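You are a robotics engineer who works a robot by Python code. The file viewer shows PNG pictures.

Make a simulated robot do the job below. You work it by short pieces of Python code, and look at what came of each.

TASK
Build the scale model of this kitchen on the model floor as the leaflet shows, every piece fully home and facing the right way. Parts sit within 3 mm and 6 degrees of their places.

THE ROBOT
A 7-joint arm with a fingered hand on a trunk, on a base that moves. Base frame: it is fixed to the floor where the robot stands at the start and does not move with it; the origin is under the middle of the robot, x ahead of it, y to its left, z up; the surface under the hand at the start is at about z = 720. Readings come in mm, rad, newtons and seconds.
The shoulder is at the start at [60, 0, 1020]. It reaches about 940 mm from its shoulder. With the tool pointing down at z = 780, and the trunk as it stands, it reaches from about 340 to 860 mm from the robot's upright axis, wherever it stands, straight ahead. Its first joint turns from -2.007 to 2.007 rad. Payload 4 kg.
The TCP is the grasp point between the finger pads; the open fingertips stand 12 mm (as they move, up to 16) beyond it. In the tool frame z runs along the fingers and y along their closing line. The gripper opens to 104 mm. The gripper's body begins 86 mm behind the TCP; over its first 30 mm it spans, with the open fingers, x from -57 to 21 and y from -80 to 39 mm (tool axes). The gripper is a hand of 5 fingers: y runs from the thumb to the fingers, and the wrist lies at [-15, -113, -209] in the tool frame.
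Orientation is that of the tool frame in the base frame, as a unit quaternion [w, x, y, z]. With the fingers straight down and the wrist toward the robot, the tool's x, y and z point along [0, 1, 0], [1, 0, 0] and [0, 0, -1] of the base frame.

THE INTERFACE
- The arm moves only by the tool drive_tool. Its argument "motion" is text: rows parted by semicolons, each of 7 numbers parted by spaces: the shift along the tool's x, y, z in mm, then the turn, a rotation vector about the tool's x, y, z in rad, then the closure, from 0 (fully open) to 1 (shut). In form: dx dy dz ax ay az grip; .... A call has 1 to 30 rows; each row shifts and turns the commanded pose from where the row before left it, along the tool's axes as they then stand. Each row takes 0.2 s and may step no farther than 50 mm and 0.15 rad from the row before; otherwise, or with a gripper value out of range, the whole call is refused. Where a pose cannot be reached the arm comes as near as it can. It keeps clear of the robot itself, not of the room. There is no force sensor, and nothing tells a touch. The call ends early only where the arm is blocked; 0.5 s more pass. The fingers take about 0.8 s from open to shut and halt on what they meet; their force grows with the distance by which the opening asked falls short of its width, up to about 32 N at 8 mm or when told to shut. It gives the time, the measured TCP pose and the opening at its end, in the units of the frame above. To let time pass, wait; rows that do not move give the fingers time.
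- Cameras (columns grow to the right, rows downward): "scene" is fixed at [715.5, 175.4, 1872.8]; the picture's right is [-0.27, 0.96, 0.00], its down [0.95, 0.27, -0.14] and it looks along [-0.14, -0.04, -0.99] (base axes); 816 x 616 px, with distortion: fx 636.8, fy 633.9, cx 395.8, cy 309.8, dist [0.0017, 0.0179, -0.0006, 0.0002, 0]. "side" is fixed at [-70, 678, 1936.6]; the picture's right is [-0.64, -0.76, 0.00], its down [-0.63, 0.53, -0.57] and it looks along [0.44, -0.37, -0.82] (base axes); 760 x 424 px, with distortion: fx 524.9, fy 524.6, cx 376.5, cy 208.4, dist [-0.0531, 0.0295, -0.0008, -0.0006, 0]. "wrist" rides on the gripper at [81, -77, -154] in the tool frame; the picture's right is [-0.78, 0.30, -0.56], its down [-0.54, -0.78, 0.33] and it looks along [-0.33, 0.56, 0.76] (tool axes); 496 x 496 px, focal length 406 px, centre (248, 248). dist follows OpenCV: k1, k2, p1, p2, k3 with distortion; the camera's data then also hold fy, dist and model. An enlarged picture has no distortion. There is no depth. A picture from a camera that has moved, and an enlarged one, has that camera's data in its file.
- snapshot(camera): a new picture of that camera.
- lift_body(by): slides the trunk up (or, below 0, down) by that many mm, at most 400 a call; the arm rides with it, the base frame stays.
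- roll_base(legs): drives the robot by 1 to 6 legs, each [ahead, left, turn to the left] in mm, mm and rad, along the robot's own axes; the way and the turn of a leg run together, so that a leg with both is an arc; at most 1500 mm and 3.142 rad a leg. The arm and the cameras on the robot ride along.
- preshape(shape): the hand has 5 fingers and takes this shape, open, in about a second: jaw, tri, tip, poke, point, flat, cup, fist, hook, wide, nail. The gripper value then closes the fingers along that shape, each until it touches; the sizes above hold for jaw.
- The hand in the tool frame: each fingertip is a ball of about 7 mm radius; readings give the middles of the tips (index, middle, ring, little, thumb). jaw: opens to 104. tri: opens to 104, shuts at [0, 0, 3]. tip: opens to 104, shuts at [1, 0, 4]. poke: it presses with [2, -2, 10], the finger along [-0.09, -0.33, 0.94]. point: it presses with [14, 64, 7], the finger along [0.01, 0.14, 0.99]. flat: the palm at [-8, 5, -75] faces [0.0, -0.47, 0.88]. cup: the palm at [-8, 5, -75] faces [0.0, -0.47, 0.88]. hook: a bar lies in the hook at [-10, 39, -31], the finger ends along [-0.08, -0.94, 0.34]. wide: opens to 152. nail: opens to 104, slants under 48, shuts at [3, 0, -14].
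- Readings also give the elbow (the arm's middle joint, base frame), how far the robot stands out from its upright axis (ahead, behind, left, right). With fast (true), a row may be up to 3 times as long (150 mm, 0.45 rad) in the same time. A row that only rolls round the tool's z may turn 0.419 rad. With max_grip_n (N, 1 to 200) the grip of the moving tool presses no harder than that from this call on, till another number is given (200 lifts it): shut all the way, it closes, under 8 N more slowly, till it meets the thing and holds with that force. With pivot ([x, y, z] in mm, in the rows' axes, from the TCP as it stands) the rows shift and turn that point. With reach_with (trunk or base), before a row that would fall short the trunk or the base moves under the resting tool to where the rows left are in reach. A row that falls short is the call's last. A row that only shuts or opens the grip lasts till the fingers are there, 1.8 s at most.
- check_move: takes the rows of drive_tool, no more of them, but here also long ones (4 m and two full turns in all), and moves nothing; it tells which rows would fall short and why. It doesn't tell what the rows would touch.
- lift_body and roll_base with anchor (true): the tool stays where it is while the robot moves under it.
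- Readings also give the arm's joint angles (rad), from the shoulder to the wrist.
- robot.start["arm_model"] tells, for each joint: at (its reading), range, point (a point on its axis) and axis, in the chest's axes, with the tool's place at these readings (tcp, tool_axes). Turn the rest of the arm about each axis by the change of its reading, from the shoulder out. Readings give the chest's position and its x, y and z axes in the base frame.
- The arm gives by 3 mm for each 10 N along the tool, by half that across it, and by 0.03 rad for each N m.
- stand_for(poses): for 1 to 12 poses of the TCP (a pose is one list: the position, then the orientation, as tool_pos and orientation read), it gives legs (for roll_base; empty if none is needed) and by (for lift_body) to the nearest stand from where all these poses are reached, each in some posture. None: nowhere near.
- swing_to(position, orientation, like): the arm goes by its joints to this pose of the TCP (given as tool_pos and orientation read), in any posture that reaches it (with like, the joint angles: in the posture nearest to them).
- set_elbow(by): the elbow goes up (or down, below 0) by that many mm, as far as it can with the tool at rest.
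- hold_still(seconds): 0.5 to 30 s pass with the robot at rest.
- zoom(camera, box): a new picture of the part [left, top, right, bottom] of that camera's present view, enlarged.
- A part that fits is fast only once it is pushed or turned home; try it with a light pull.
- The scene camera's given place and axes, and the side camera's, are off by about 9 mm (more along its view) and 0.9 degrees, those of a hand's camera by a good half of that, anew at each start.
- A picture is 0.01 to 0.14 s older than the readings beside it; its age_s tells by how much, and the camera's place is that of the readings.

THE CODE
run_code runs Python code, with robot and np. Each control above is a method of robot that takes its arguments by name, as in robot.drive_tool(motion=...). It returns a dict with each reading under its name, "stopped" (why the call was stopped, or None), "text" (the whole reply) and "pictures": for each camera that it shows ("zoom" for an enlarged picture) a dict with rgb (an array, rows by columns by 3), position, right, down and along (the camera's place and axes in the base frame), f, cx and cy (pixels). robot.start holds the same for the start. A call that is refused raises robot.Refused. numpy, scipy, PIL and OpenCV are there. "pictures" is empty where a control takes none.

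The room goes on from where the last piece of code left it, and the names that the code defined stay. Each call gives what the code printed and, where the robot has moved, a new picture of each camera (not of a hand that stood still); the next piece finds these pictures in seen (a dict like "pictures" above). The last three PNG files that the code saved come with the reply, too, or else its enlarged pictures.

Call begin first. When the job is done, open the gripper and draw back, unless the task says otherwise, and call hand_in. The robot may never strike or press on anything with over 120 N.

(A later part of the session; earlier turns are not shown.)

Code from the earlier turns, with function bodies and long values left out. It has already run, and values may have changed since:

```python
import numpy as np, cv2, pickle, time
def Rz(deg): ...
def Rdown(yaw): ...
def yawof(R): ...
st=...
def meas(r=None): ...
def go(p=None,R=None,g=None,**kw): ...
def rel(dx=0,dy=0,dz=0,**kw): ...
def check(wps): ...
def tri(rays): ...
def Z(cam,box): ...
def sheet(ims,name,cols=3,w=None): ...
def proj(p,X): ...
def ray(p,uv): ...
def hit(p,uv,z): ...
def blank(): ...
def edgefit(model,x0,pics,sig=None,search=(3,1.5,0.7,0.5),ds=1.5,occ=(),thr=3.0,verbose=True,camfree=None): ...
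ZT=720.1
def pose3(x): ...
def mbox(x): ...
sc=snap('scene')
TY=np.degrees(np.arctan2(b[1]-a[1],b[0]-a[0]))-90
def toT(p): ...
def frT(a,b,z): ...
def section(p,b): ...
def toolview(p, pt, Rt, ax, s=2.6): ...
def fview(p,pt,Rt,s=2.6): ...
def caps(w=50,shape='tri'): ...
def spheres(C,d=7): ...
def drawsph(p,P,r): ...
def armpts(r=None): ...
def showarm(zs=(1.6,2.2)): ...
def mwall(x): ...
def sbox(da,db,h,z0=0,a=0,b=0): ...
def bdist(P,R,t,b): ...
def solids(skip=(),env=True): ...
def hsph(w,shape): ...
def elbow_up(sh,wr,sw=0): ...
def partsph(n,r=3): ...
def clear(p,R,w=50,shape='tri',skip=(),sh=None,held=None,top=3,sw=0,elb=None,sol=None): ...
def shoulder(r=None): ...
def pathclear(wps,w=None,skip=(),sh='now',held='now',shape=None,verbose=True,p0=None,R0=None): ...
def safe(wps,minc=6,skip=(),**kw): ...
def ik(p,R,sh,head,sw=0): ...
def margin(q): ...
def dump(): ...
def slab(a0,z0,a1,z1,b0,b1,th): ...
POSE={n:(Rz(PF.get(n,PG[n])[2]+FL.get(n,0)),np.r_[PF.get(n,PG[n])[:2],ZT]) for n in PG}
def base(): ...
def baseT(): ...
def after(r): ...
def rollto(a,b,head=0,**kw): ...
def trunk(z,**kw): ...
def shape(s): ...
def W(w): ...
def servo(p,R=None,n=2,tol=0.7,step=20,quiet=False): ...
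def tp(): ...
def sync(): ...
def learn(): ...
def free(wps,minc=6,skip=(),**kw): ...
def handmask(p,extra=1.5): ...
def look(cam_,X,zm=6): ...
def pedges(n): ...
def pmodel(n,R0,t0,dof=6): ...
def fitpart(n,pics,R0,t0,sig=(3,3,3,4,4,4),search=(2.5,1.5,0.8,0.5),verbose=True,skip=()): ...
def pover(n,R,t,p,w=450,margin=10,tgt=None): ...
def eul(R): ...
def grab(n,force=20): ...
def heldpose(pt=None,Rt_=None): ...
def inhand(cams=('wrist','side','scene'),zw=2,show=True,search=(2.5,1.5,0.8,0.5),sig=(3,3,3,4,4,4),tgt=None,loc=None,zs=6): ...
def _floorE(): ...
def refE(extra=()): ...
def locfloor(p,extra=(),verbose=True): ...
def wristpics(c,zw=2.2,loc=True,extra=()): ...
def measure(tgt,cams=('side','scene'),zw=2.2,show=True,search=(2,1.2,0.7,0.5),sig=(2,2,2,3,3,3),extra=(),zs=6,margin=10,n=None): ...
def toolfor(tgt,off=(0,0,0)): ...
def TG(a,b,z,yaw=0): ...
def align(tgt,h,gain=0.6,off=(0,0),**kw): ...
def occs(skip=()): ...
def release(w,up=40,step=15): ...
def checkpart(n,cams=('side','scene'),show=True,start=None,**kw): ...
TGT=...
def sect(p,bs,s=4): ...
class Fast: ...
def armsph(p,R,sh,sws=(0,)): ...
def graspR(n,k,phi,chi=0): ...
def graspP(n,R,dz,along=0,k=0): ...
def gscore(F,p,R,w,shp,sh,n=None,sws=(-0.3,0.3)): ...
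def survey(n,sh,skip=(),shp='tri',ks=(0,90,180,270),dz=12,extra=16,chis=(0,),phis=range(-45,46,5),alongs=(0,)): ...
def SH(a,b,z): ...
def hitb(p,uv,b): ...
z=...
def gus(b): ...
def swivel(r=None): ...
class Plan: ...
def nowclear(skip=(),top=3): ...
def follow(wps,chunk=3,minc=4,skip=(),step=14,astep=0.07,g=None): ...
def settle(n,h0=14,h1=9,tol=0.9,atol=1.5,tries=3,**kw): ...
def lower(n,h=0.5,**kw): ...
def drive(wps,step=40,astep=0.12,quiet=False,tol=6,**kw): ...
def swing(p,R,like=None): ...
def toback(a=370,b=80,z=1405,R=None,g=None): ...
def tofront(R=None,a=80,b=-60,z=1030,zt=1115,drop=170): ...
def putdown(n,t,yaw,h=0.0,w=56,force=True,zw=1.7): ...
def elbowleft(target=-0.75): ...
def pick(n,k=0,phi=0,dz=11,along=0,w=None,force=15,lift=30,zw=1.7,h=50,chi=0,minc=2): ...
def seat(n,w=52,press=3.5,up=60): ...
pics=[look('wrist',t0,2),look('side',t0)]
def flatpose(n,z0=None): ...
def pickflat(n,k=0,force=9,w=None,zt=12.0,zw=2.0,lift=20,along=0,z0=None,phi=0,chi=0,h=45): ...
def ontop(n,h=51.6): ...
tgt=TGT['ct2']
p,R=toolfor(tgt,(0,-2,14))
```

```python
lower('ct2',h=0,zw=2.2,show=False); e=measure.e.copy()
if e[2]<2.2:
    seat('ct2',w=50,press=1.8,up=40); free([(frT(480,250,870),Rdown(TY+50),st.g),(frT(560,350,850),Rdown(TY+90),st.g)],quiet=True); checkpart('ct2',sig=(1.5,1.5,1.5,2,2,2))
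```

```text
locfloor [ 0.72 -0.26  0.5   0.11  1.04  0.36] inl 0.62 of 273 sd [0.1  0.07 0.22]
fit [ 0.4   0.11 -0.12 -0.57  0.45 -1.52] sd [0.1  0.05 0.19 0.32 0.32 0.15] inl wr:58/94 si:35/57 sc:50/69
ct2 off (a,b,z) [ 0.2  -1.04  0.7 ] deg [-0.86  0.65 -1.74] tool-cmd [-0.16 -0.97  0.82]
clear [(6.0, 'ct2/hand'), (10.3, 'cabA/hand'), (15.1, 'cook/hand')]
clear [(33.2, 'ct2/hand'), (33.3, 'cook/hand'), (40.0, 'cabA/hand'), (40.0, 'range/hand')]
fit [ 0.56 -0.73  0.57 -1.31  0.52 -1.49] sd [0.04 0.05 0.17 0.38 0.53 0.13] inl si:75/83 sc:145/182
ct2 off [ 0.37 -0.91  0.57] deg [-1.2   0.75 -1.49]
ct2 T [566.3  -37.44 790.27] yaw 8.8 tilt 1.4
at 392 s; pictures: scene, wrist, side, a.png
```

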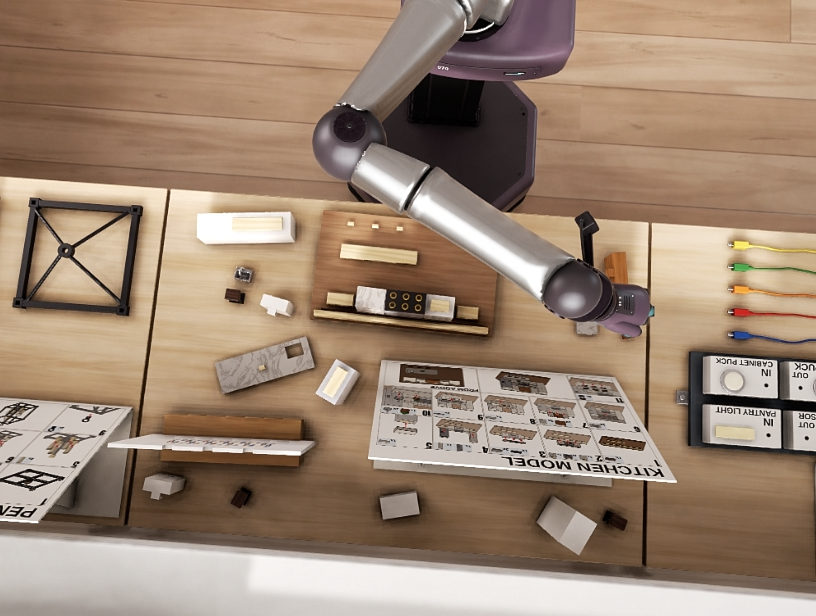

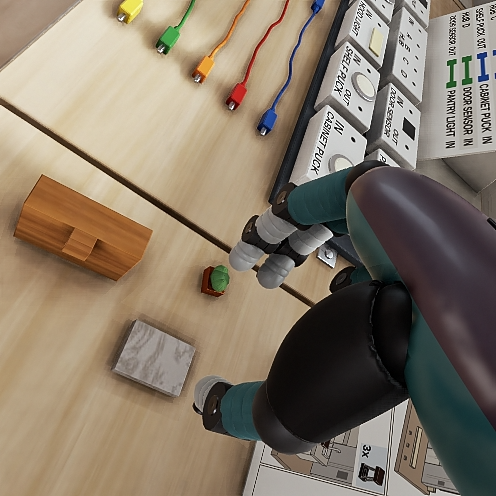

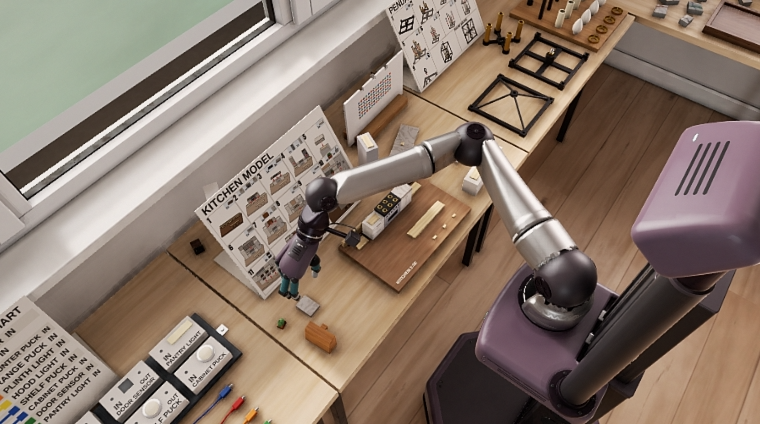

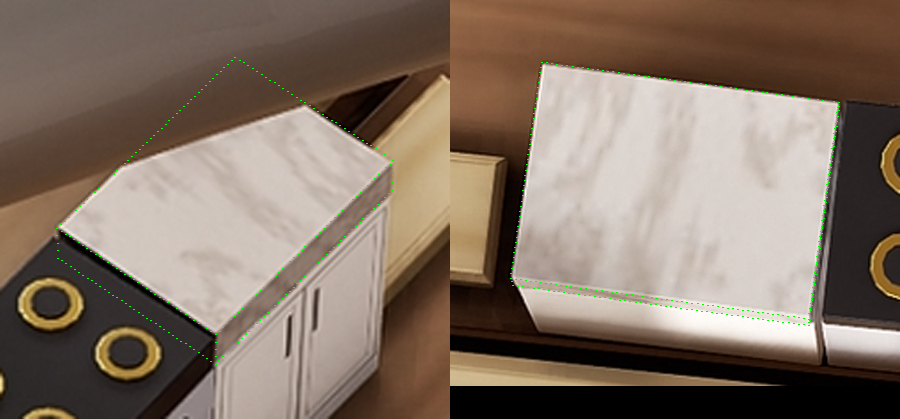

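```python
s=open('lib7.py').read().replace("clear(p+(p1-p)*t,R@rv(a*t),ww,shape,skip,sh,held)","clear(p+(p1-p)*t,R@rv(a*t),ww,shape,skip,sh,held,sw=sw_)").replace("R=st.R if R0 is None else R0; worst={}","R=st.R if R0 is None else R0; worst={}; sw_=swivel()")
open('lib7.py','w').write(s); exec(s)
pickflat('ct1',k=180)
assert edgefit.inl[0]>0.3 and 27<st.r['gripper_width']<36
n,Rh,th=st.held; st.held=(n,Rh@Rz(180),th)
TGT['ct1']=ontop('cabB'); tgt=TGT['ct1']; p,R=toolfor(tgt,(0,2,14))
free([(np.r_[st.p[:2],p[2]+15],st.R,1),(frT(530,220,p[2]+15),Rdown(TY+40),1),(p+[0,0,15],R,1),(p,R,1)],minc=0,step=30)
settle('ct1',h1=7,zw=2.2,show=False)
if abs(measure.e[:2]).max()<1.2: lower('ct1',h=0,zw=2.2)
```

```text
clear [(31.7, 'hood/hand'), (35.9, 'plant/hand'), (38.9, 'ct1/hand')]
clear [(9.7, 'ct1/hand'), (13.0, 'table/hand'), (13.8, 'plant/hand'), (30.1, 'hood/hand')]
fit [ 0.7  -0.45 -0.78 -0.02  0.06  0.12] sd [0.09 0.16 0.28 0.24 0.2  0.14] inl wr:126/136
seen offset [ 0.55  0.21 -0.39]
 t=395 pos [481.3 468.1 732.6] err [0.38 0.39 1.2 ] aerr [-0.03  0.23 -0.24] yaw 104.1 w 47.0 q [ 0.42  1.62  1.4   1.43 -1.15  0.88 -0.78] 
[[9.0, 31.5, 4.0], [-8.7, 31.0, 3.7], [-0.4, -30.4, 2.7]]
grip w 31.4 [[9.3, 21.3, 4.1], [-8.8, 22.0, 4.3], [-0.3, -26.3, 2.9]]
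w 31.3
fit [-0.49 -0.49  0.52 -1.34 -0.14  0.51] sd [0.14 0.28 0.51 0.5  0.38 0.18] inl wr:91/99
in hand: shift [ 0.61 -0.46 -0.52] turn [ 1.33  0.2  -0.51]
fit [-0.63 -1.2  -0.04 -0.01  0.    0.02] sd [0.59 0.28 1.33 0.29 0.29 0.25] inl si:52/87
fixed cams - wrist (K axes) [-0.83 -1.07 -0.04]
clear [(6.7, 'cook/held'), (10.2, 'cabB/held'), (14.6, 'range/held'), (26.5, 'table/held')]
 t=402 pos [542.  205.2 818.4] err [2.1  1.26 2.4 ] aerr [ 0.16  0.28 -0.12] yaw 8.9 w 0.0 q [ 0.91  0.97  1.12  2.04 -2.    0.7   1.51] 
locfloor [-0.1  -0.12 -0.94  0.48  0.18  1.18] inl 0.77 of 291 sd [0.13 0.11 0.32]
fit [ 2.36 -0.82 -0.96  3.3  -8.51  0.64] sd [0.53 0.49 1.22 0.91 0.43 0.3 ] inl wr:53/109 si:0/15
ct1 off (a,b,z) [ 4.72  1.21 14.73] deg [ 1.84 -8.7   0.57] tool-cmd [1.63 0.17 1.34]
w 0.0 [[8.0, 3.2, 3.6], [-9.4, 3.3, 3.0], [-0.2, -2.7, 2.3]]
locfloor [-0.61  0.99 -1.12  1.23  0.6  -0.18] inl 0.73 of 252 sd [0.11 0.1  0.33]
fit [-3.23  1.71  4.18  0.85 10.44  0.48] sd [0.12 0.19 0.4  0.49 0.4  0.23] inl wr:65/108 si:25/76
ct1 off (a,b,z) [-2.97  0.99 11.83] deg [2.51 9.89 0.58] tool-cmd [ 0.62 -1.43  0.58]
w 0.0 [[8.0, 3.2, 3.6], [-9.4, 3.3, 3.0], [-0.2, -2.7, 2.3]]
locfloor [ 0.16  0.28 -0.46  0.56 -0.07  0.03] inl 0.71 of 274 sd [0.13 0.1  0.3 ]
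fit [-1.75 -0.48  0.35  2.36  1.65  0.85] sd [0.62 0.73 1.35 0.85 0.58 0.34] inl wr:59/107 si:0/7
ct1 off (a,b,z) [-2.68 -0.66  7.51] deg [2.84 1.18 0.96] tool-cmd [-0.78 -0.73  0.15]
w 0.0 [[9.0, 2.7, 3.7], [-9.4, 3.3, 3.0], [0.3, -2.8, 3.3]]
locfloor [ 0.97 -1.03 -0.8   0.44  0.23  0.05] inl 0.72 of 288 sd [0.13 0.11 0.28]
fit [-1.98  0.21 -0.07  2.13  1.07  0.88] sd [0.74 0.7  1.64 0.85 0.59 0.35] inl wr:69/108 si:4/17
ct1 off (a,b,z) [-2.64  0.14  7.66] deg [2.36 0.57 0.88] tool-cmd [-0.69 -0.61  0.73]
at 406 s; pictures: scene, wrist, side, a.png
```

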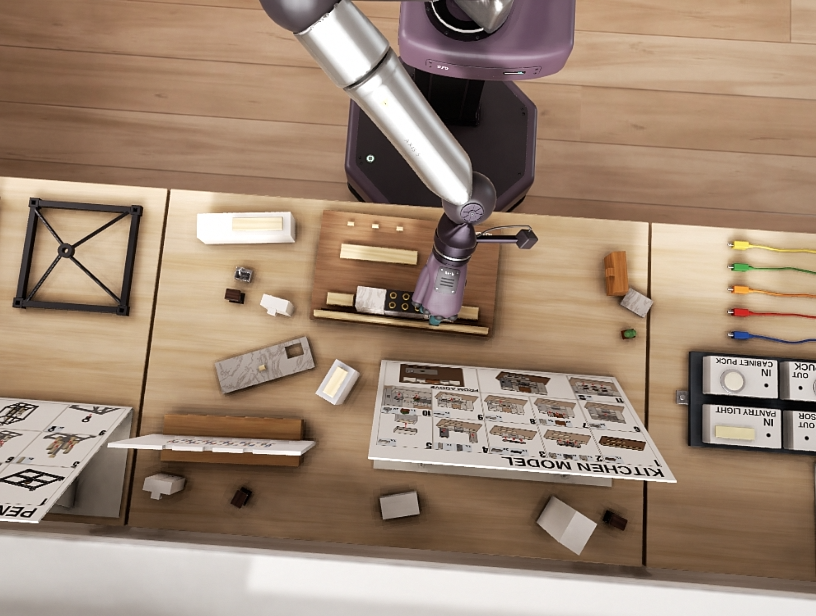

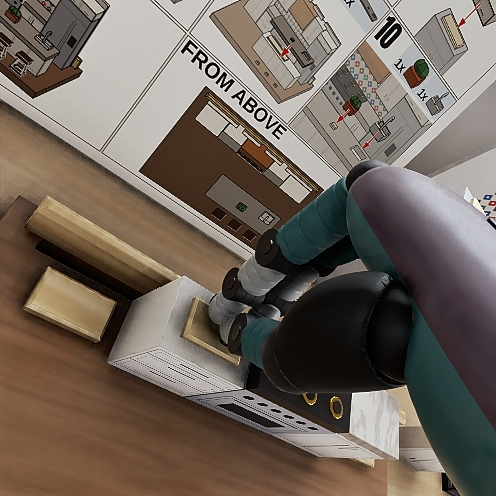

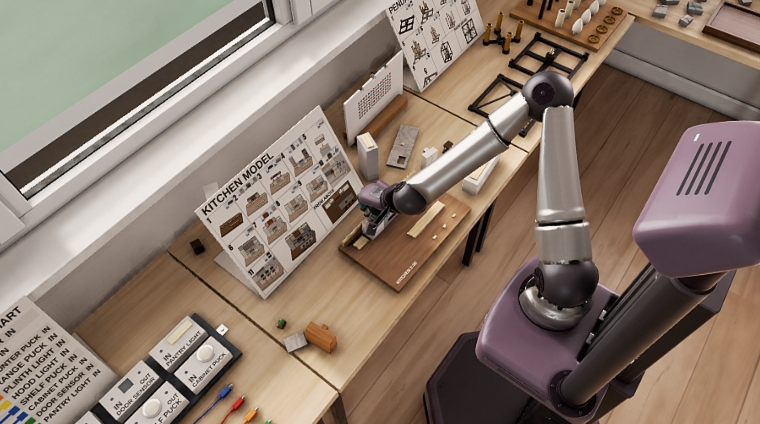

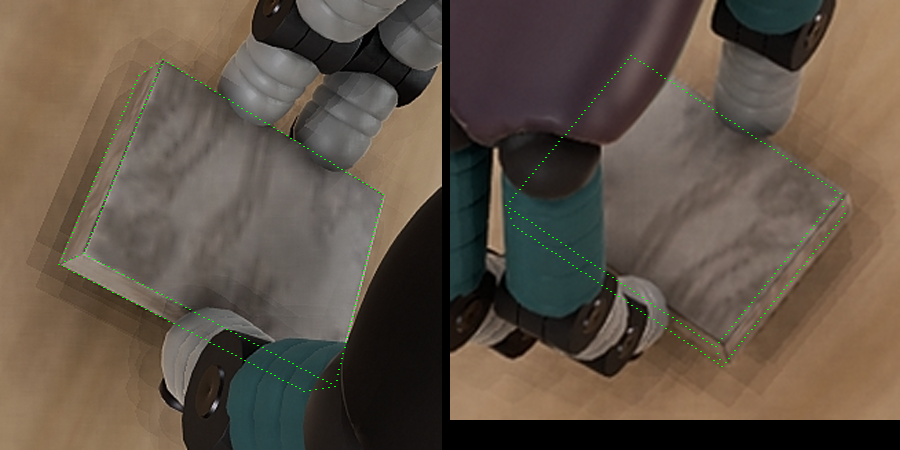

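```python
st.held=None
free([(st.p+[0,0,50],st.R,1)],minc=-5,skip=('ct1',),quiet=True); go(g=W(50),quiet=True)
a=Z('scene',[570,240,690,350]); b=Z('side',[260,305,360,365]); sheet([a,b],'a.png',2,700)
```

```text
clear [(7.9, 'cabB/hand'), (11.4, 'cook/hand'), (18.1, 'range/hand')]
at 408 s; pictures: scene, wrist, side, a.png
```

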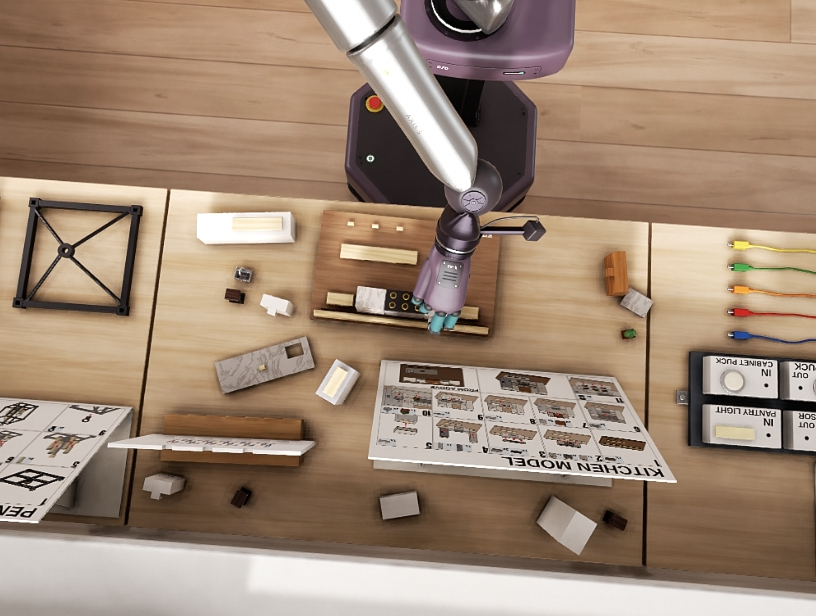

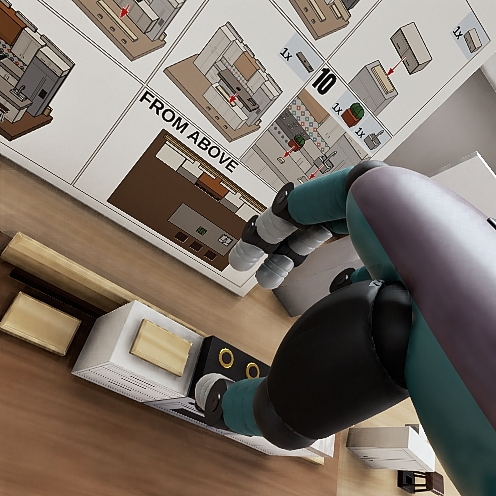

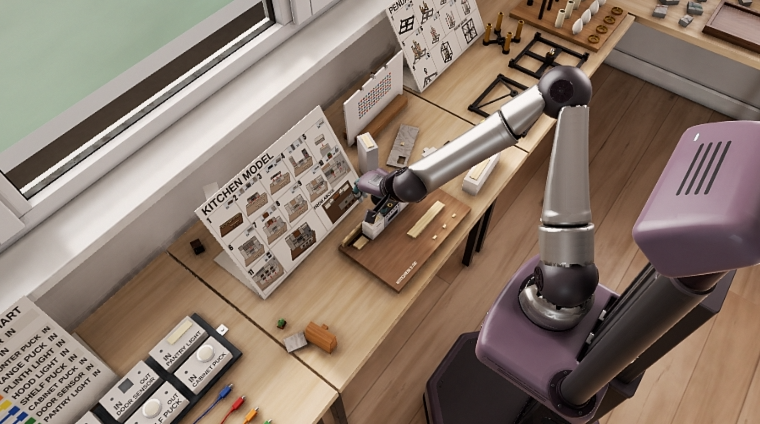

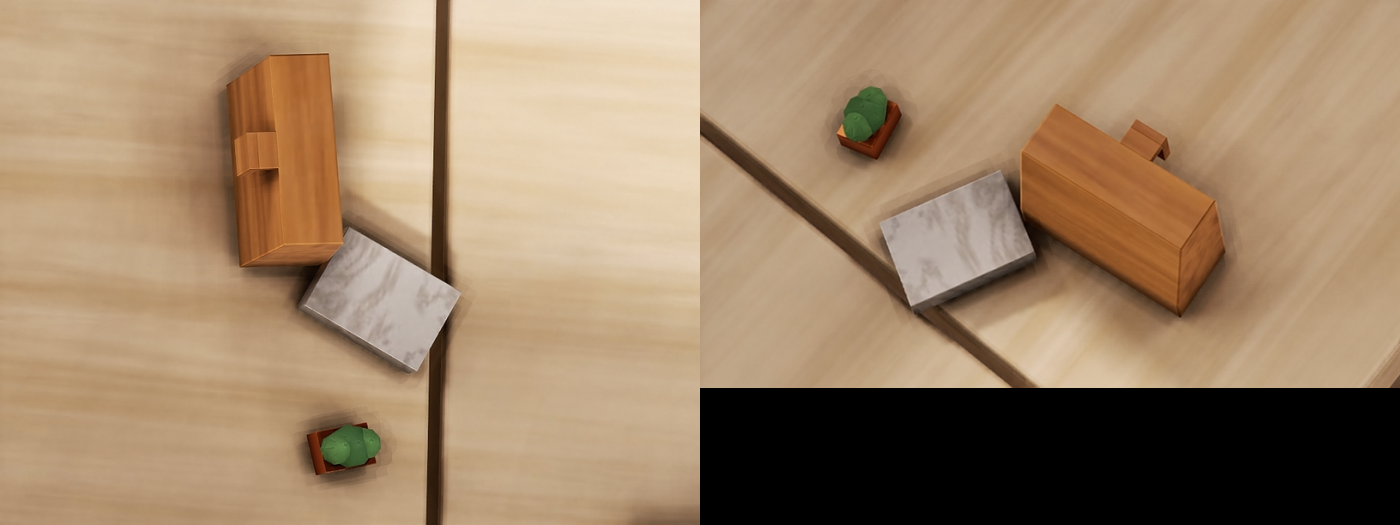

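```python
s=open('lib18.py').read().replace("    if not quiet: rep()\n    return st.r\ndef swing","    if st.held and st.g>0.99 and st.r['gripper_width']<getattr(st,'w0',0)-6: st.w0=0; raise Stop('part lost, w=%s'%st.r['gripper_width'])\n    if not quiet: rep()\n    return st.r\ndef swing")
open('lib18.py','w').write(s); exec(s)
s=open('lib9.py').read()
def grab(n,force=20):
    st.w0=0; go(g=1.0,max_grip_n=force,quiet=True); st.w0=st.r['gripper_width']
    pt,Rt_=meas(); R,t=POSE[n]; st.held=(n,Rt_.T@R,Rt_.T@(t-pt)); print('grip w',st.r['gripper_width'],np.array(st.r['fingertips'])[[0,1,4]].tolist())
k=816/700; C=np.array([hit(a,(u*k,v*k),ZT+8.8) for u,v in [(349,227),(461,293),(416,371),(304,305)]]); e=C[1]-C[0]+C[2]-C[3]
POSE['ct1']=(Rz(np.degrees(np.arctan2(e[1],e[0]))-90),np.r_[C.mean(0)[:2],ZT]); checkpart('ct1',show=False,sig=(2,2,2,3,3,3)); flatpose('ct1')
# hood and plant models
print([ (tri([ray(a,(p[0]*k,p[1]*k)),ray(b,((q[0]-700)*760/700,q[1]*760/700))])) for p,q in [((329,54),(1182,250)),((271,56),(1216,202)),((342,244),(1022,153)),((283,246),(1057,104)),((227,86),(1225,253))]])
for kk in (0,180):
    for phi in (0,):
        R=graspR('ct1',kk,phi); print(kk,yawof(R)-TY,clear(np.r_[POSE['ct1'][1][:2],ZT+12],R,47,'tri',skip=('table','ct1')),clear(np.r_[POSE['ct1'][1][:2],ZT+12],R,47,'tip',skip=('table','ct1')))
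blank()
```

```text
fit [ 0.04  0.18  0.38 -0.29  0.24  0.3 ] sd [0.04 0.04 0.08 0.27 0.29 0.11] inl si:175/210 sc:142/166
ct1 off [-52.97 358.35 -69.21] deg [ -0.3    0.23 -24.68]
ct1 T [529.69 443.03 720.48] yaw -14.9 tilt 0.4
[(array([349.  , 491.49, 771.48]), [0.21, 0.21]), (array([355.63, 471.05, 770.89]), [0.27, 0.27]), (array([417.23, 513.68, 769.74]), [0.06, 0.06]), (array([424.24, 492.71, 770.26]), [0.14, 0.14]), (array([355.73, 471.22, 719.77]), [0.06, 0.06])]
0 -27.234023987020365 [(-13.5, 'hood/hand'), (3.1, 'plant/hand'), (94.0, 'leaflet/hand')] [(-13.5, 'hood/hand'), (8.3, 'plant/hand'), (97.3, 'leaflet/hand')]
180 152.76597601297965 [(7.8, 'plant/hand'), (28.1, 'hood/hand'), (88.8, 'leaflet/hand')] [(7.9, 'plant/hand'), (30.8, 'hood/hand'), (88.8, 'leaflet/hand')]
at 408 s; pictures: none, as the robot has not moved
```

```python
Rg=graspR('ct1',180,0); pg=np.r_[POSE['ct1'][1][:2],ZT+12]
print(ik(pg,Rg,shoulder(),base()[1],0.8))
check([(frT(500,300,880),Rdown(TY+70),st.g),(pg+[0,0,100],Rg,st.g),(pg,Rg,st.g)])
free([(frT(500,300,880),Rdown(TY+70),st.g),(pg+[0,0,100],Rg,st.g)])
pickflat('ct1',k=180,lift=6,force=7)
```

```text
[array([-0.23,  1.42,  0.8 ,  0.83, -0.26,  1.38, -2.02])]
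every row is in reach
fingertips at the last pose, as now bent (base frame): [[390.0, 546.0, 727.0], [394.0, 564.0, 727.0], [436.0, 569.0, 788.0], [440.0, 579.0, 794.0], [455.0, 538.0, 728.0]]
clear [(53.8, 'cabB/hand'), (55.0, 'cook/hand'), (61.2, 'hood/hand'), (62.4, 'range/hand')]
 t=414 pos [422.2 547.6 830.9] err [-0.5   1.54 -1.2 ] aerr [-0.11 -0.23 -0.07] yaw 165.0 w 49.6 q [-0.08  1.57  1.59  0.89 -0.94  1.66 -1.66] 
clear [(28.3, 'hood/hand'), (28.3, 'plant/hand'), (38.9, 'ct1/hand')]
clear [(9.7, 'ct1/hand'), (12.8, 'plant/hand'), (13.0, 'table/hand'), (28.1, 'hood/hand')]
fit [ 0.38  1.42  0.27  0.04  0.1  -0.28] sd [0.11 0.18 0.34 0.23 0.24 0.17] inl wr:106/121
seen offset [-0.13  1.17  0.2 ]
 t=417 pos [421.9 546.4 732.3] err [-0.7  -0.47  0.9 ] aerr [-0.11 -0.23 -0.07] yaw 165.0 w 46.9 q [-0.1   1.71  1.52  0.84 -1.01  1.55 -1.77] 
[[9.4, 31.1, 3.5], [-8.9, 29.7, 3.0], [0.1, -32.0, 3.0]]
grip w 31.3 [[8.8, 21.5, 3.9], [-9.0, 21.0, 3.2], [-0.6, -27.3, 3.5]]
w 30.4
fit [ 3.19  0.42  0.22  8.34 -3.15 -6.61] sd [0.31 0.5  1.01 0.99 0.83 0.33] inl wr:48/76
in hand: shift [-1.9  -3.09 -0.26] turn [ 0.88 -8.85  6.65]
fit [-0.14 -0.67  0.03 -0.01  0.    0.02] sd [0.93 0.44 1.43 0.3  0.3  0.3 ] inl si:10/23
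fixed cams - wrist (K axes) [-0.25 -0.63  0.03]
at 419 s; pictures: scene, wrist, side, a.png
```

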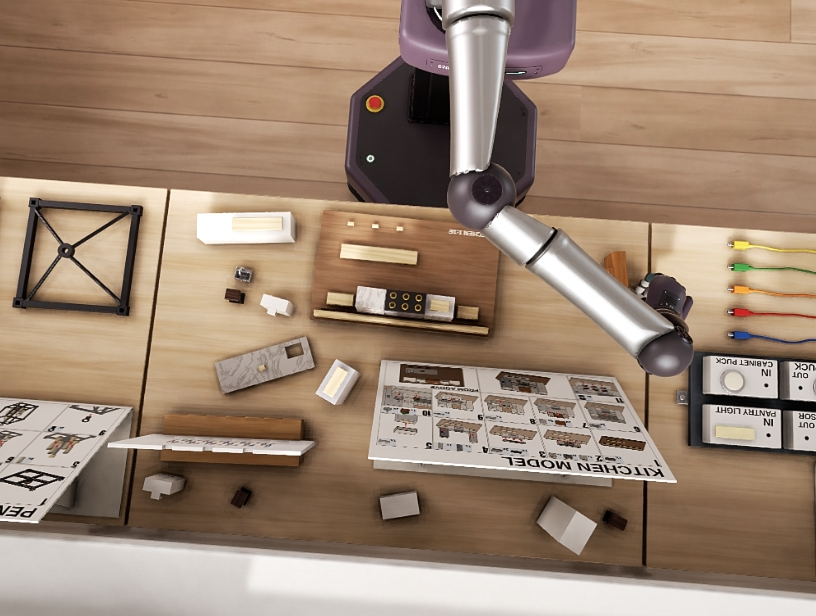

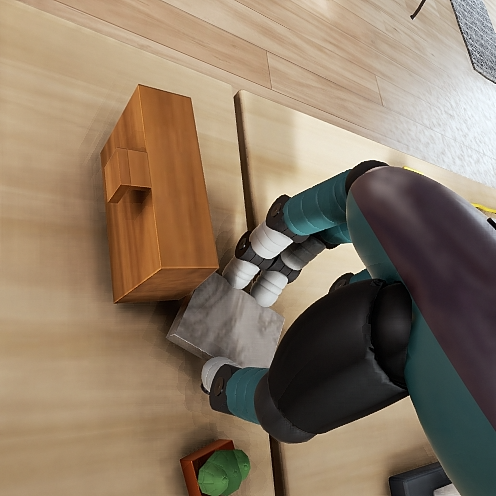

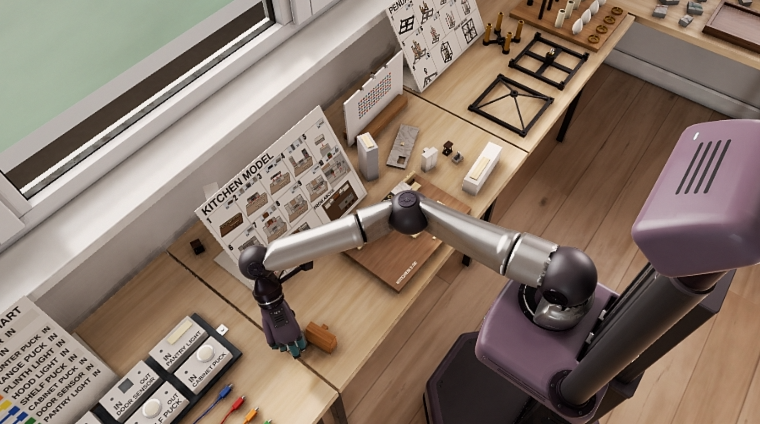

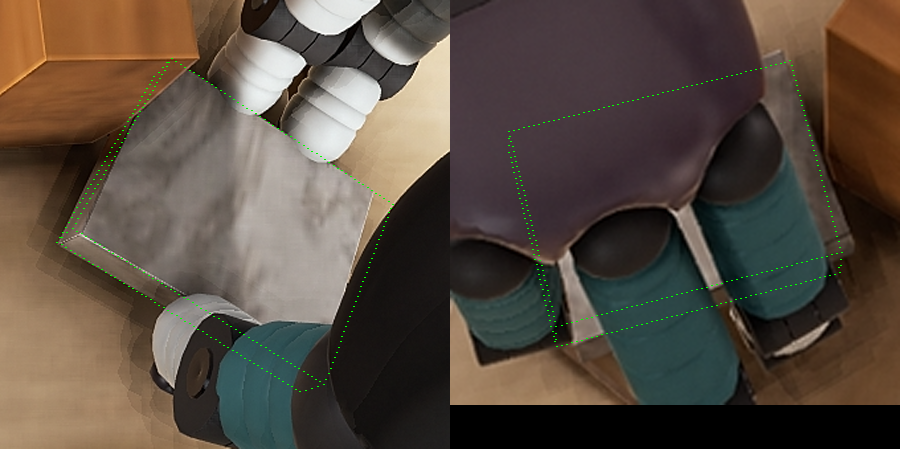

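```python
pt,Rt_=meas(); st.held=('ct1',Rt_.T@Rz(yawof(Rt_)-180),np.array([0,-2.5,12.3]))
z1=ZT+12+33
safe([(st.p+frT(3,4,8),st.R,1),(np.r_[(st.p+frT(10,6,0))[:2],z1],st.R,1),(frT(562,440,z1),st.R,1),(frT(565,370,z1),Rdown(TY+150),1),(frT(560,320,ZT+22),Rdown(TY+135),1),(frT(550,280,ZT+18),Rdown(TY+60),1)],minc=-2,step=10,astep=0.08)
go(np.r_[st.p[:2],ZT+12],step=3,quiet=True); POSE['ct1']=heldpose(); flatpose('ct1'); release(48,50)
pics=[look('wrist',POSE['ct1'][1],2.5),look('side',POSE['ct1'][1])]; POSE['ct1']=fitpart('ct1',pics,*POSE['ct1'],sig=(4,4,.3,.3,.3,5),search=(4,2,1,0.6)); flatpose('ct1'); sheet([pover('ct1',*POSE['ct1'],p) for p in pics],'a.png')
```

```text
clear [(5.7, 'table/held'), (6.5, 'hood/hand'), (6.7, 'plant/held'), (9.6, 'hood/held')]
Traceback (most recent call last):
  File "code75", line 4, in <module>
    safe([(st.p+frT(3,4,8),st.R,1),(np.r_[(st.p+frT(10,6,0))[:2],z1],st.R,1),(frT(562,440,z1),st.R,1),(frT(565,370,z1),Rdown(TY+150),1),(frT(560,320,ZT+22),Rdown(TY+135),1),(frT(550,280,ZT+18),Rdown(TY+60),1)],minc=-2,step=10,astep=0.08)
    ~~~~^^^^^^^^^^^^^^^^^^^^^^^^^^^^^^^^^^^^^^^^^^^^^^^^^^^^^^^^^^^^^^^^^^^^^^^^^^^^^^^^^^^^^^^^^^^^^^^^^^^^^^^^^^^^^^^^^^^^^^^^^^^^^^^^^^^^^^^^^^^^^^^^^^^^^^^^^^^^^^^^^^^^^^^^^^^^^^^^^^^^^^^^^^^^^^^^^^^^^^^^^^^^^^^^^^^^^^^^^^^^^^^^^^^^^
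Stop: part lost, w=0.0
at 428 s; pictures: scene, wrist, side
```

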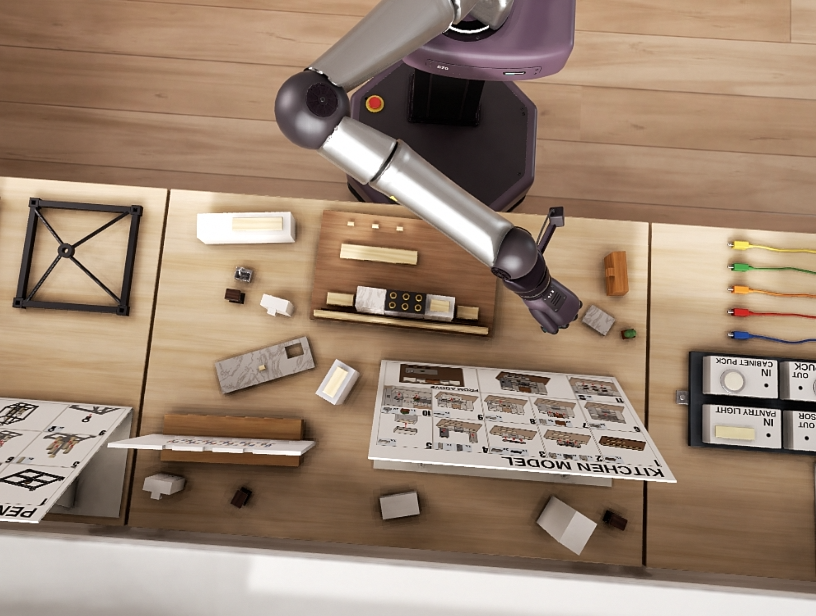

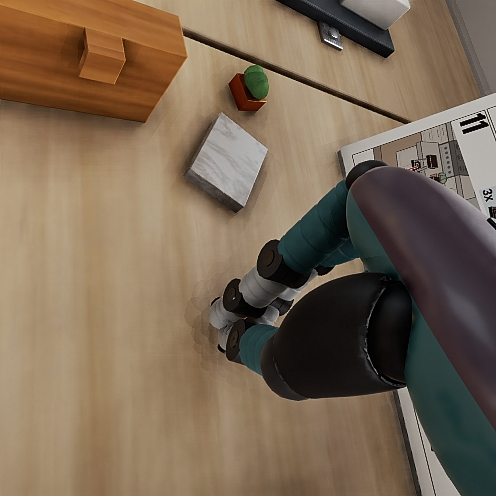

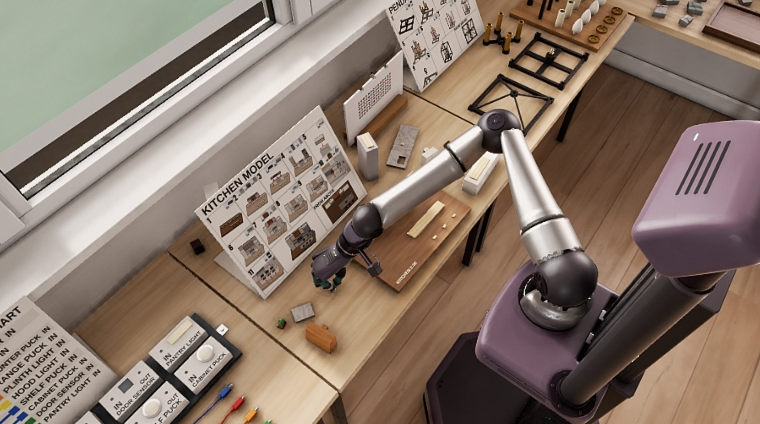

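```python
st.held=None; rel(dz=45,quiet=True); go(g=W(12),quiet=True)
a=Z('scene',[550,270,670,360]); c=hit(a,proj(a,hit(sc,(599,320),ZT+8.8))[0],ZT+8.8)
def refind(n,c,pics,yaws,z0=None,sig=(6,6,.3,.3,.3,8)):
    best=None
    for y in yaws:
        R,t=fitpart(n,pics,Rz(y),np.r_[c[:2],ZT if z0 is None else z0],sig=sig,search=(4,2.5,1.5,0.7),verbose=False); sc_=np.mean([i for i in edgefit.inl])
        if best is None or sc_>best[0]: best=(sc_,R,t)
    POSE[n]=best[1:]; flatpose(n,z0); print(n,'score %.2f'%best[0],toT(best[2]),'yawT %.1f'%(np.degrees(np.arctan2(best[1][1,0],best[1][0,0]))-TY)); sheet([pover(n,*POSE[n],p) for p in pics],'a.png')
refind('ct1',c,[handmask(a),look('wrist',c,2.5),look('side',c)],[-25,-15,-5])
```

```text
ct1 score 0.68 [566.61 374.87 720.1 ] yawT -30.0
at 432 s; pictures: scene, wrist, side, a.png
```

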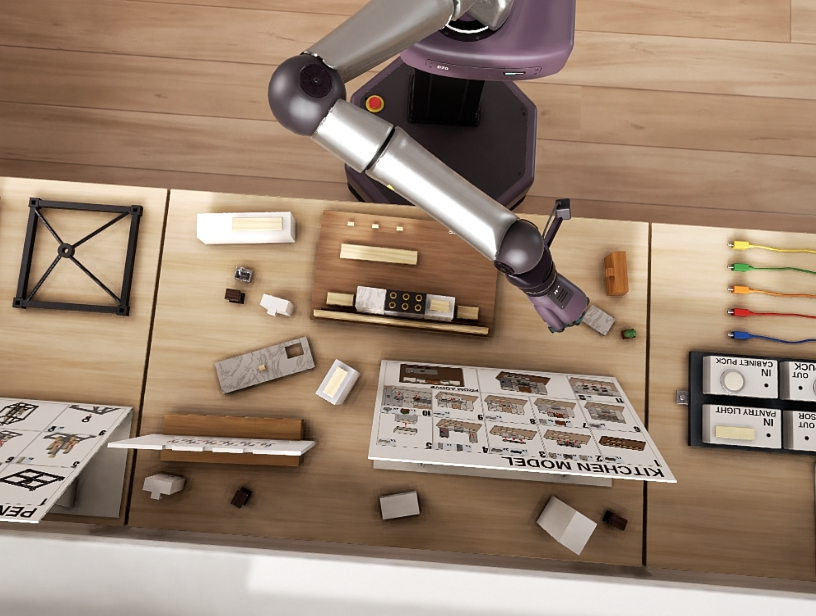

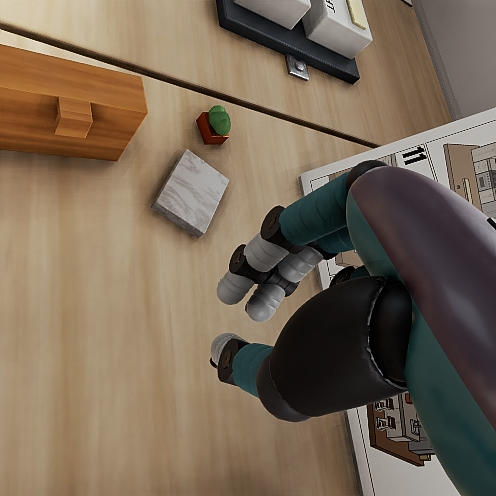

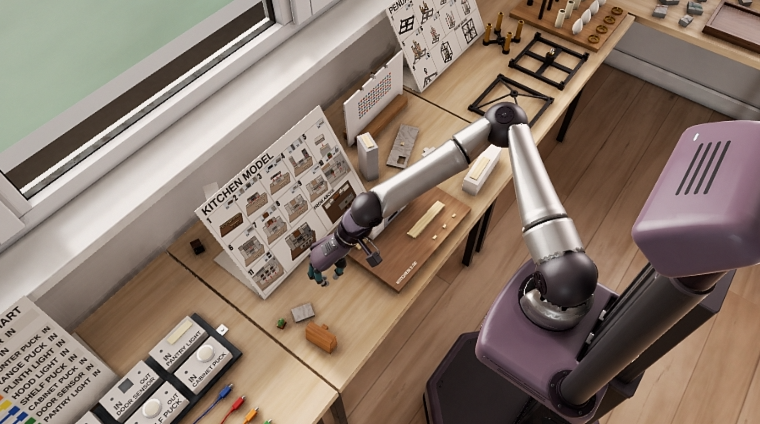

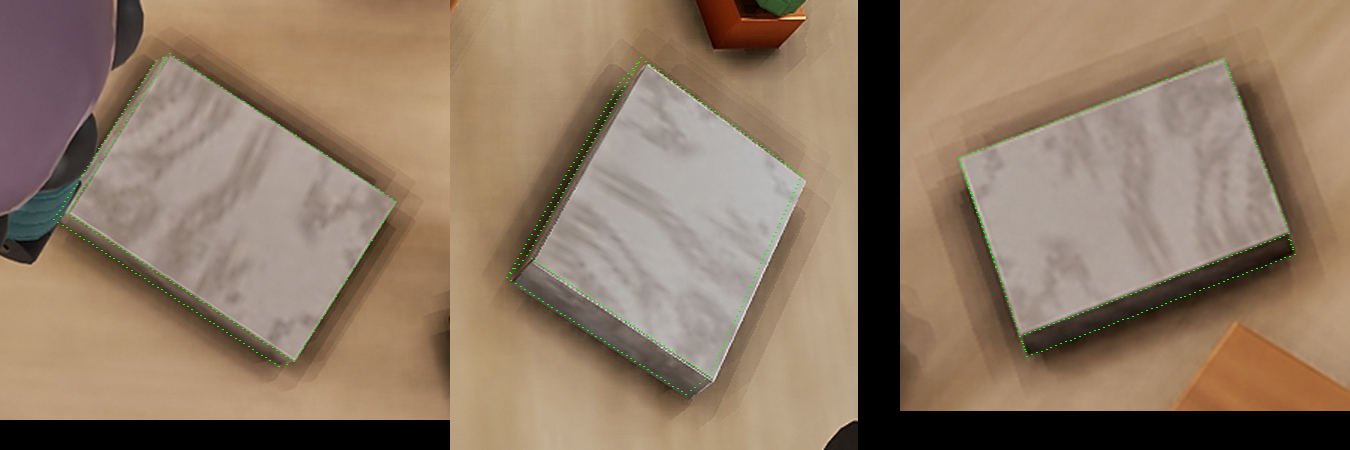

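```python
c=POSE['ct1'][1]; zt=ZT+8.8+12
free([(np.r_[c[:2],zt+40],Rdown(TY+60),W(14)),(np.r_[c[:2],zt+6],Rdown(TY+60),W(14))],minc=3,step=20,quiet=True)
go(np.r_[c[:2],zt-2],step=4)
safe([(frT(555,330,zt-2),Rdown(TY+75),st.g),(frT(540,280,zt-2),Rdown(TY+105),st.g)],skip=('ct1',),step=10,astep=0.07)
rel(dz=45,step=10,quiet=True); free([(st.p+[0,0,10],Rdown(TY+15),W(60))],skip=('ct1',),quiet=True)
c=frT(540,280,ZT); refind('ct1',c,[look('wrist',c,2.2),look('side',c)],TY+np.array([-5,5,15,25]))
```

```text
clear [(7.0, 'ct1/hand'), (15.8, 'table/hand'), (17.3, 'plant/hand'), (37.4, 'hood/hand')]
 t=435 pos [472.1 488.7 741.5] err [-1.24  1.34  2.6 ] aerr [-0.07  0.23  0.05] yaw 72.4 w 14.5 q [ 0.36  1.42  1.19  1.64 -1.63  0.55  0.31] 
clear [(7.8, 'table/hand'), (19.2, 'plant/hand'), (32.4, 'hood/hand'), (63.1, 'floor/hand')]
 t=438 pos [467.7 388.4 740.2] err [ 0.07 -0.6   1.3 ] aerr [-0.06 -0.25 -0.16] yaw 117.2 w 15.0 q [ 0.59  1.66  1.43  1.52 -1.09  1.05 -1.08] 
clear [(53.0, 'table/hand'), (57.6, 'hood/hand'), (66.0, 'floor/hand'), (97.5, 'leaflet/hand')]
Traceback (most recent call last):
  File "code77", line 7, in <module>
    c=frT(540,280,ZT); refind('ct1',c,[look('wrist',c,2.2),look('side',c)],TY+np.array([-5,5,15,25]))
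                       ~~~~~~^^^^^^^^^^^^^^^^^^^^^^^^^^^^^^^^^^^^^^^^^^^^^^^^^^^^^^^^^^^^^^^^^^^^^^^^
  File "code76", line 7, in refind
    R,t=fitpart(n,pics,Rz(y),np.r_[c[:2],ZT if z0 is None else z0],sig=sig,search=(4,2.5,1.5,0.7),verbose=False); sc_=np.mean([i for i in edgefit.inl])
        ~~~~~~~^^^^^^^^^^^^^^^^^^^^^^^^^^^^^^^^^^^^^^^^^^^^^^^^^^^^^^^^^^^^^^^^^^^^^^^^^^^^^^^^^^^^^^^^^^^^^^^^^
ValueError: need at least one array to concatenate
at 443 s; pictures: scene, wrist, side, 712_zoom.png, 713_zoom.png
```

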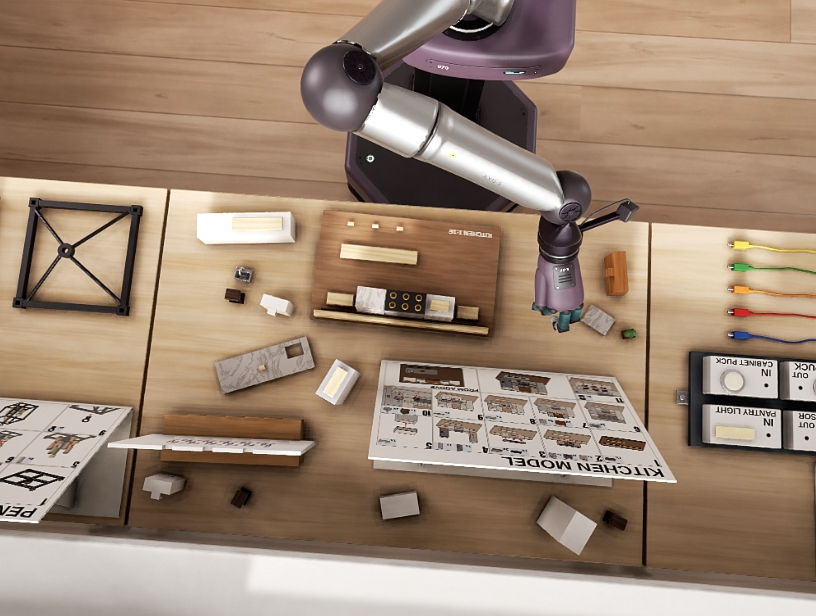

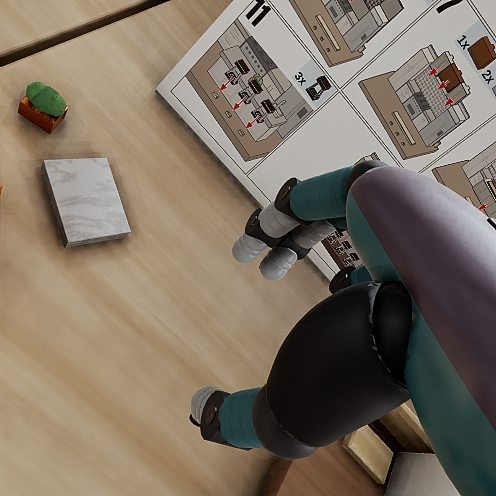

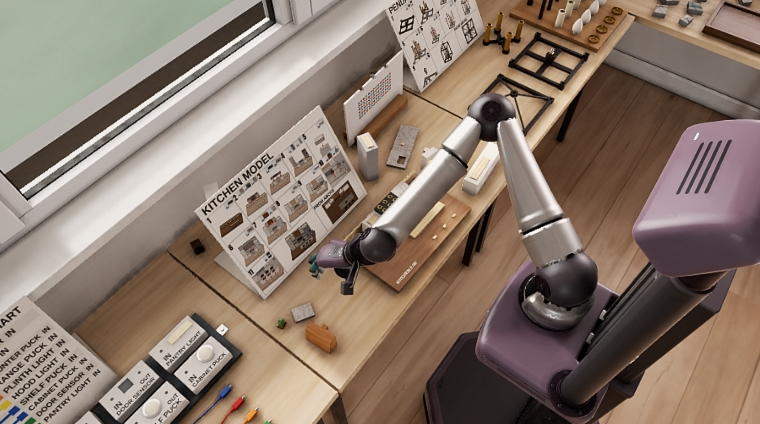

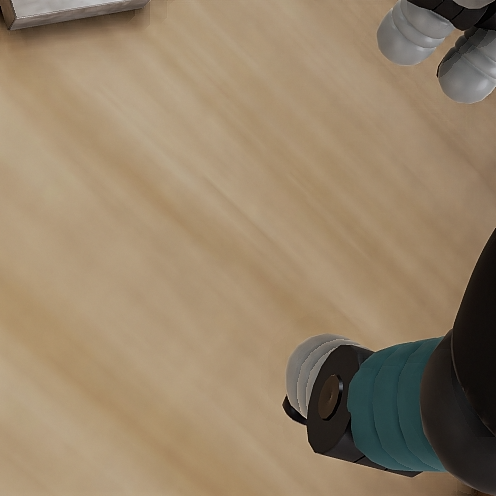

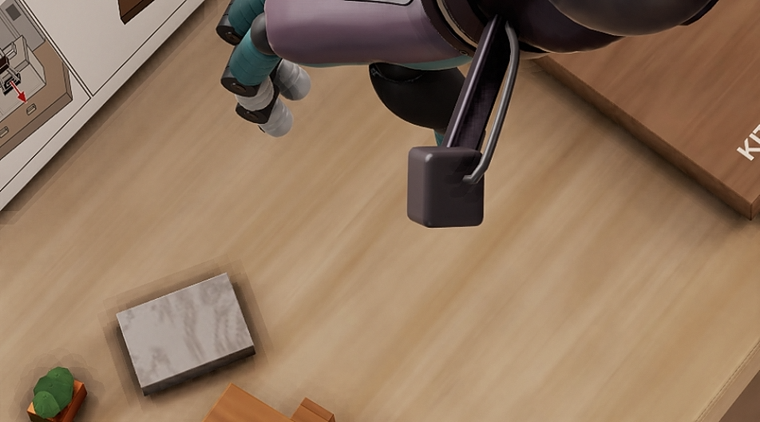

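```python
c=POSE['ct1'][1]; Rg=graspR('ct1',90,0); p=np.r_[c[:2],ZT+12]; print(clear(p,Rg,58,'tri',skip=('table','ct1')))
free([(p+[0,0,45],Rg,W(58)),(p+[0,0,12],Rg,W(58))],minc=2,step=25,quiet=True)
go(p+[0,0,-1.2],step=5); grab('ct1',10)
z=st.p[2]+2.5
safe([(np.r_[st.p[:2],z],st.R,1),(frT(555,330,z),Rdown(TY+75),st.g),(frT(540,280,z),Rdown(TY+105),st.g)],minc=-4,step=10,astep=0.07)
POSE['ct1']=heldpose(); flatpose('ct1'); release(60,50); free([(st.p+[0,0,10],Rdown(TY+15),W(60))],quiet=True)
c=POSE['ct1'][1]; refind('ct1',c,[look('wrist',c,2.2),look('side',c)],TY+np.array([10,15,20]))
```

```text
[(-4.5, 'plant/hand'), (40.1, 'hood/hand'), (54.4, 'leaflet/hand')]
clear [(-0.3, 'plant/hand'), (8.9, 'ct1/hand'), (13.0, 'table/hand'), (49.2, 'hood/hand')]
Traceback (most recent call last):
  File "code78", line 3, in <module>
    free([(p+[0,0,45],Rg,W(58)),(p+[0,0,12],Rg,W(58))],minc=2,step=25,quiet=True)
    ~~~~^^^^^^^^^^^^^^^^^^^^^^^^^^^^^^^^^^^^^^^^^^^^^^^^^^^^^^^^^^^^^^^^^^^^^^^^^
Stop: too near: [(-0.3, 'plant/hand'), (8.9, 'ct1/hand'), (13.0, 'table/hand'), (49.2, 'hood/hand')]
at 443 s; pictures: none, as the robot has not moved
```

```python
for k in (0,180):
    Rg=graspR('ct1',k,0); print(k,clear(p,Rg,46,'tri',skip=('table','ct1')))
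Rg=graspR('ct1',180,0)
free([(st.p+[0,0,30],Rdown(TY+80),W(46)),(p+[0,0,70],Rg,W(46)),(p+[0,0,12],Rg,W(46))],minc=2,step=25,quiet=True)
go(p+[0,0,-0.7],step=5); grab('ct1',8)
z=st.p[2]+1.5
safe([(np.r_[st.p[:2],z],st.R,1),(frT(555,330,z),Rdown(TY+125),st.g),(frT(540,280,z),Rdown(TY+80),st.g),(frT(535,275,z),Rdown(TY+20),st.g)],minc=-4,step=10,astep=0.09)
POSE['ct1']=heldpose(); flatpose('ct1'); release(56,50)
c=POSE['ct1'][1]; refind('ct1',c,[look('wrist',c,2.2),look('side',c)],TY+np.array([15,20,25]))
```

```text
0 [(3.7, 'hood/hand'), (43.2, 'plant/hand'), (57.3, 'leaflet/hand')]
180 [(-2.4, 'hood/hand'), (10.8, 'plant/hand'), (58.5, 'leaflet/hand')]
clear [(0.7, 'hood/hand'), (9.3, 'ct1/hand'), (13.0, 'table/hand'), (41.3, 'plant/hand')]
Traceback (most recent call last):
  File "code79", line 5, in <module>
    free([(st.p+[0,0,30],Rdown(TY+80),W(46)),(p+[0,0,70],Rg,W(46)),(p+[0,0,12],Rg,W(46))],minc=2,step=25,quiet=True)
    ~~~~^^^^^^^^^^^^^^^^^^^^^^^^^^^^^^^^^^^^^^^^^^^^^^^^^^^^^^^^^^^^^^^^^^^^^^^^^^^^^^^^^^^^^^^^^^^^^^^^^^^^^^^^^^^^
Stop: too near: [(0.7, 'hood/hand'), (9.3, 'ct1/hand'), (13.0, 'table/hand'), (41.3, 'plant/hand')]
at 443 s; pictures: none, as the robot has not moved
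```

```python
Rg=graspR('ct1',0,0); p=np.r_[c[:2],ZT+12]-Rg[:,0]*6; print(clear(p,Rg,45,'tri',skip=('table','ct1')))
free([(st.p+[0,0,20],Rdown(TY),W(45)),(p+[0,0,70],Rg,W(45)),(p+[0,0,12],Rg,W(45))],minc=2,step=25)
go(p+[0,0,-0.7],step=5); grab('ct1',8)
z=st.p[2]+1.5
safe([(np.r_[st.p[:2],z],st.R,1),(frT(560,325,z),Rdown(TY-20),st.g),(frT(540,280,z),Rdown(TY+15),st.g)],minc=-4,step=10,astep=0.09)
POSE['ct1']=heldpose(); flatpose('ct1'); release(56,50)
c=POSE['ct1'][1]; refind('ct1',c,[look('wrist',c,2.2),look('side',c)],TY+np.array([10,15,20]))
```

```text
[(0.4, 'hood/hand'), (48.4, 'plant/hand'), (60.5, 'leaflet/hand')]
clear [(1.1, 'hood/hand'), (8.9, 'ct1/hand'), (13.0, 'table/hand'), (69.5, 'plant/hand')]
Traceback (most recent call last):
  File "code80", line 3, in <module>
    free([(st.p+[0,0,20],Rdown(TY),W(45)),(p+[0,0,70],Rg,W(45)),(p+[0,0,12],Rg,W(45))],minc=2,step=25)
    ~~~~^^^^^^^^^^^^^^^^^^^^^^^^^^^^^^^^^^^^^^^^^^^^^^^^^^^^^^^^^^^^^^^^^^^^^^^^^^^^^^^^^^^^^^^^^^^^^^
Stop: too near: [(1.1, 'hood/hand'), (8.9, 'ct1/hand'), (13.0, 'table/hand'), (69.5, 'plant/hand')]
at 443 s; pictures: none, as the robot has not moved
```

```python
Rg=graspR('ct1',0,0); p=np.r_[c[:2],ZT+12]+Rg[:,0]*6; print(clear(p,Rg,45,'tri',skip=('table','ct1')))
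free([(st.p+[0,0,20],Rdown(TY),W(45)),(p+[0,0,70],Rg,W(45)),(p+[0,0,12],Rg,W(45))],minc=2,step=25)
go(p+[0,0,-0.7],step=5); grab('ct1',8)
z=st.p[2]+1.5
safe([(np.r_[st.p[:2],z],st.R,1),(frT(575,345,z),Rdown(TY-25),st.g),(frT(565,315,z),Rdown(TY-15),st.g),(frT(540,285,z),Rdown(TY+15),st.g)],minc=-4,step=10,astep=0.09)
POSE['ct1']=heldpose(); flatpose('ct1'); release(56,50)
c=POSE['ct1'][1]; refind('ct1',c,[look('wrist',c,2.2),look('side',c)],TY+np.array([10,15,20]))
```

```text
[(6.3, 'hood/hand'), (37.6, 'plant/hand'), (54.9, 'leaflet/hand')]
clear [(8.0, 'hood/hand'), (8.9, 'ct1/hand'), (13.0, 'table/hand'), (47.4, 'plant/hand')]
 t=446 pos [473.6 493.3 744.1] err [-1.56  0.22  0.  ] aerr [-0.23  0.12 -0.17] yaw -17.8 w 46.3 q [-0.05  1.37  1.12  1.52 -1.91  1.47  2.16] 
 t=447 pos [474.5 491.9 732.1] err [-0.66 -1.18  0.7 ] aerr [-0.2   0.1  -0.15] yaw -17.8 w 46.3 q [-0.06  1.39  1.1   1.5  -1.92  1.45  2.17] 
grip w 32.0 [[7.9, 23.0, 4.3], [-9.0, 23.5, 3.7], [0.3, -24.5, 2.3]]
clear [(0.7, 'table/held'), (7.4, 'hood/hand'), (19.3, 'plant/held'), (56.0, 'leaflet/hand')]
 t=452 pos [466.6 393.5 733.1] err [ 0.04 -0.38  0.2 ] aerr [ 0.02  0.26 -0.28] yaw 27.1 w 31.0 q [ 0.4   1.24  1.02  1.97 -2.25  0.85  1.7 ] 
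ct1 score 0.86 [541.31 278.27 719.48] yawT 14.8
at 455 s; pictures: scene, wrist, side, a.png
```

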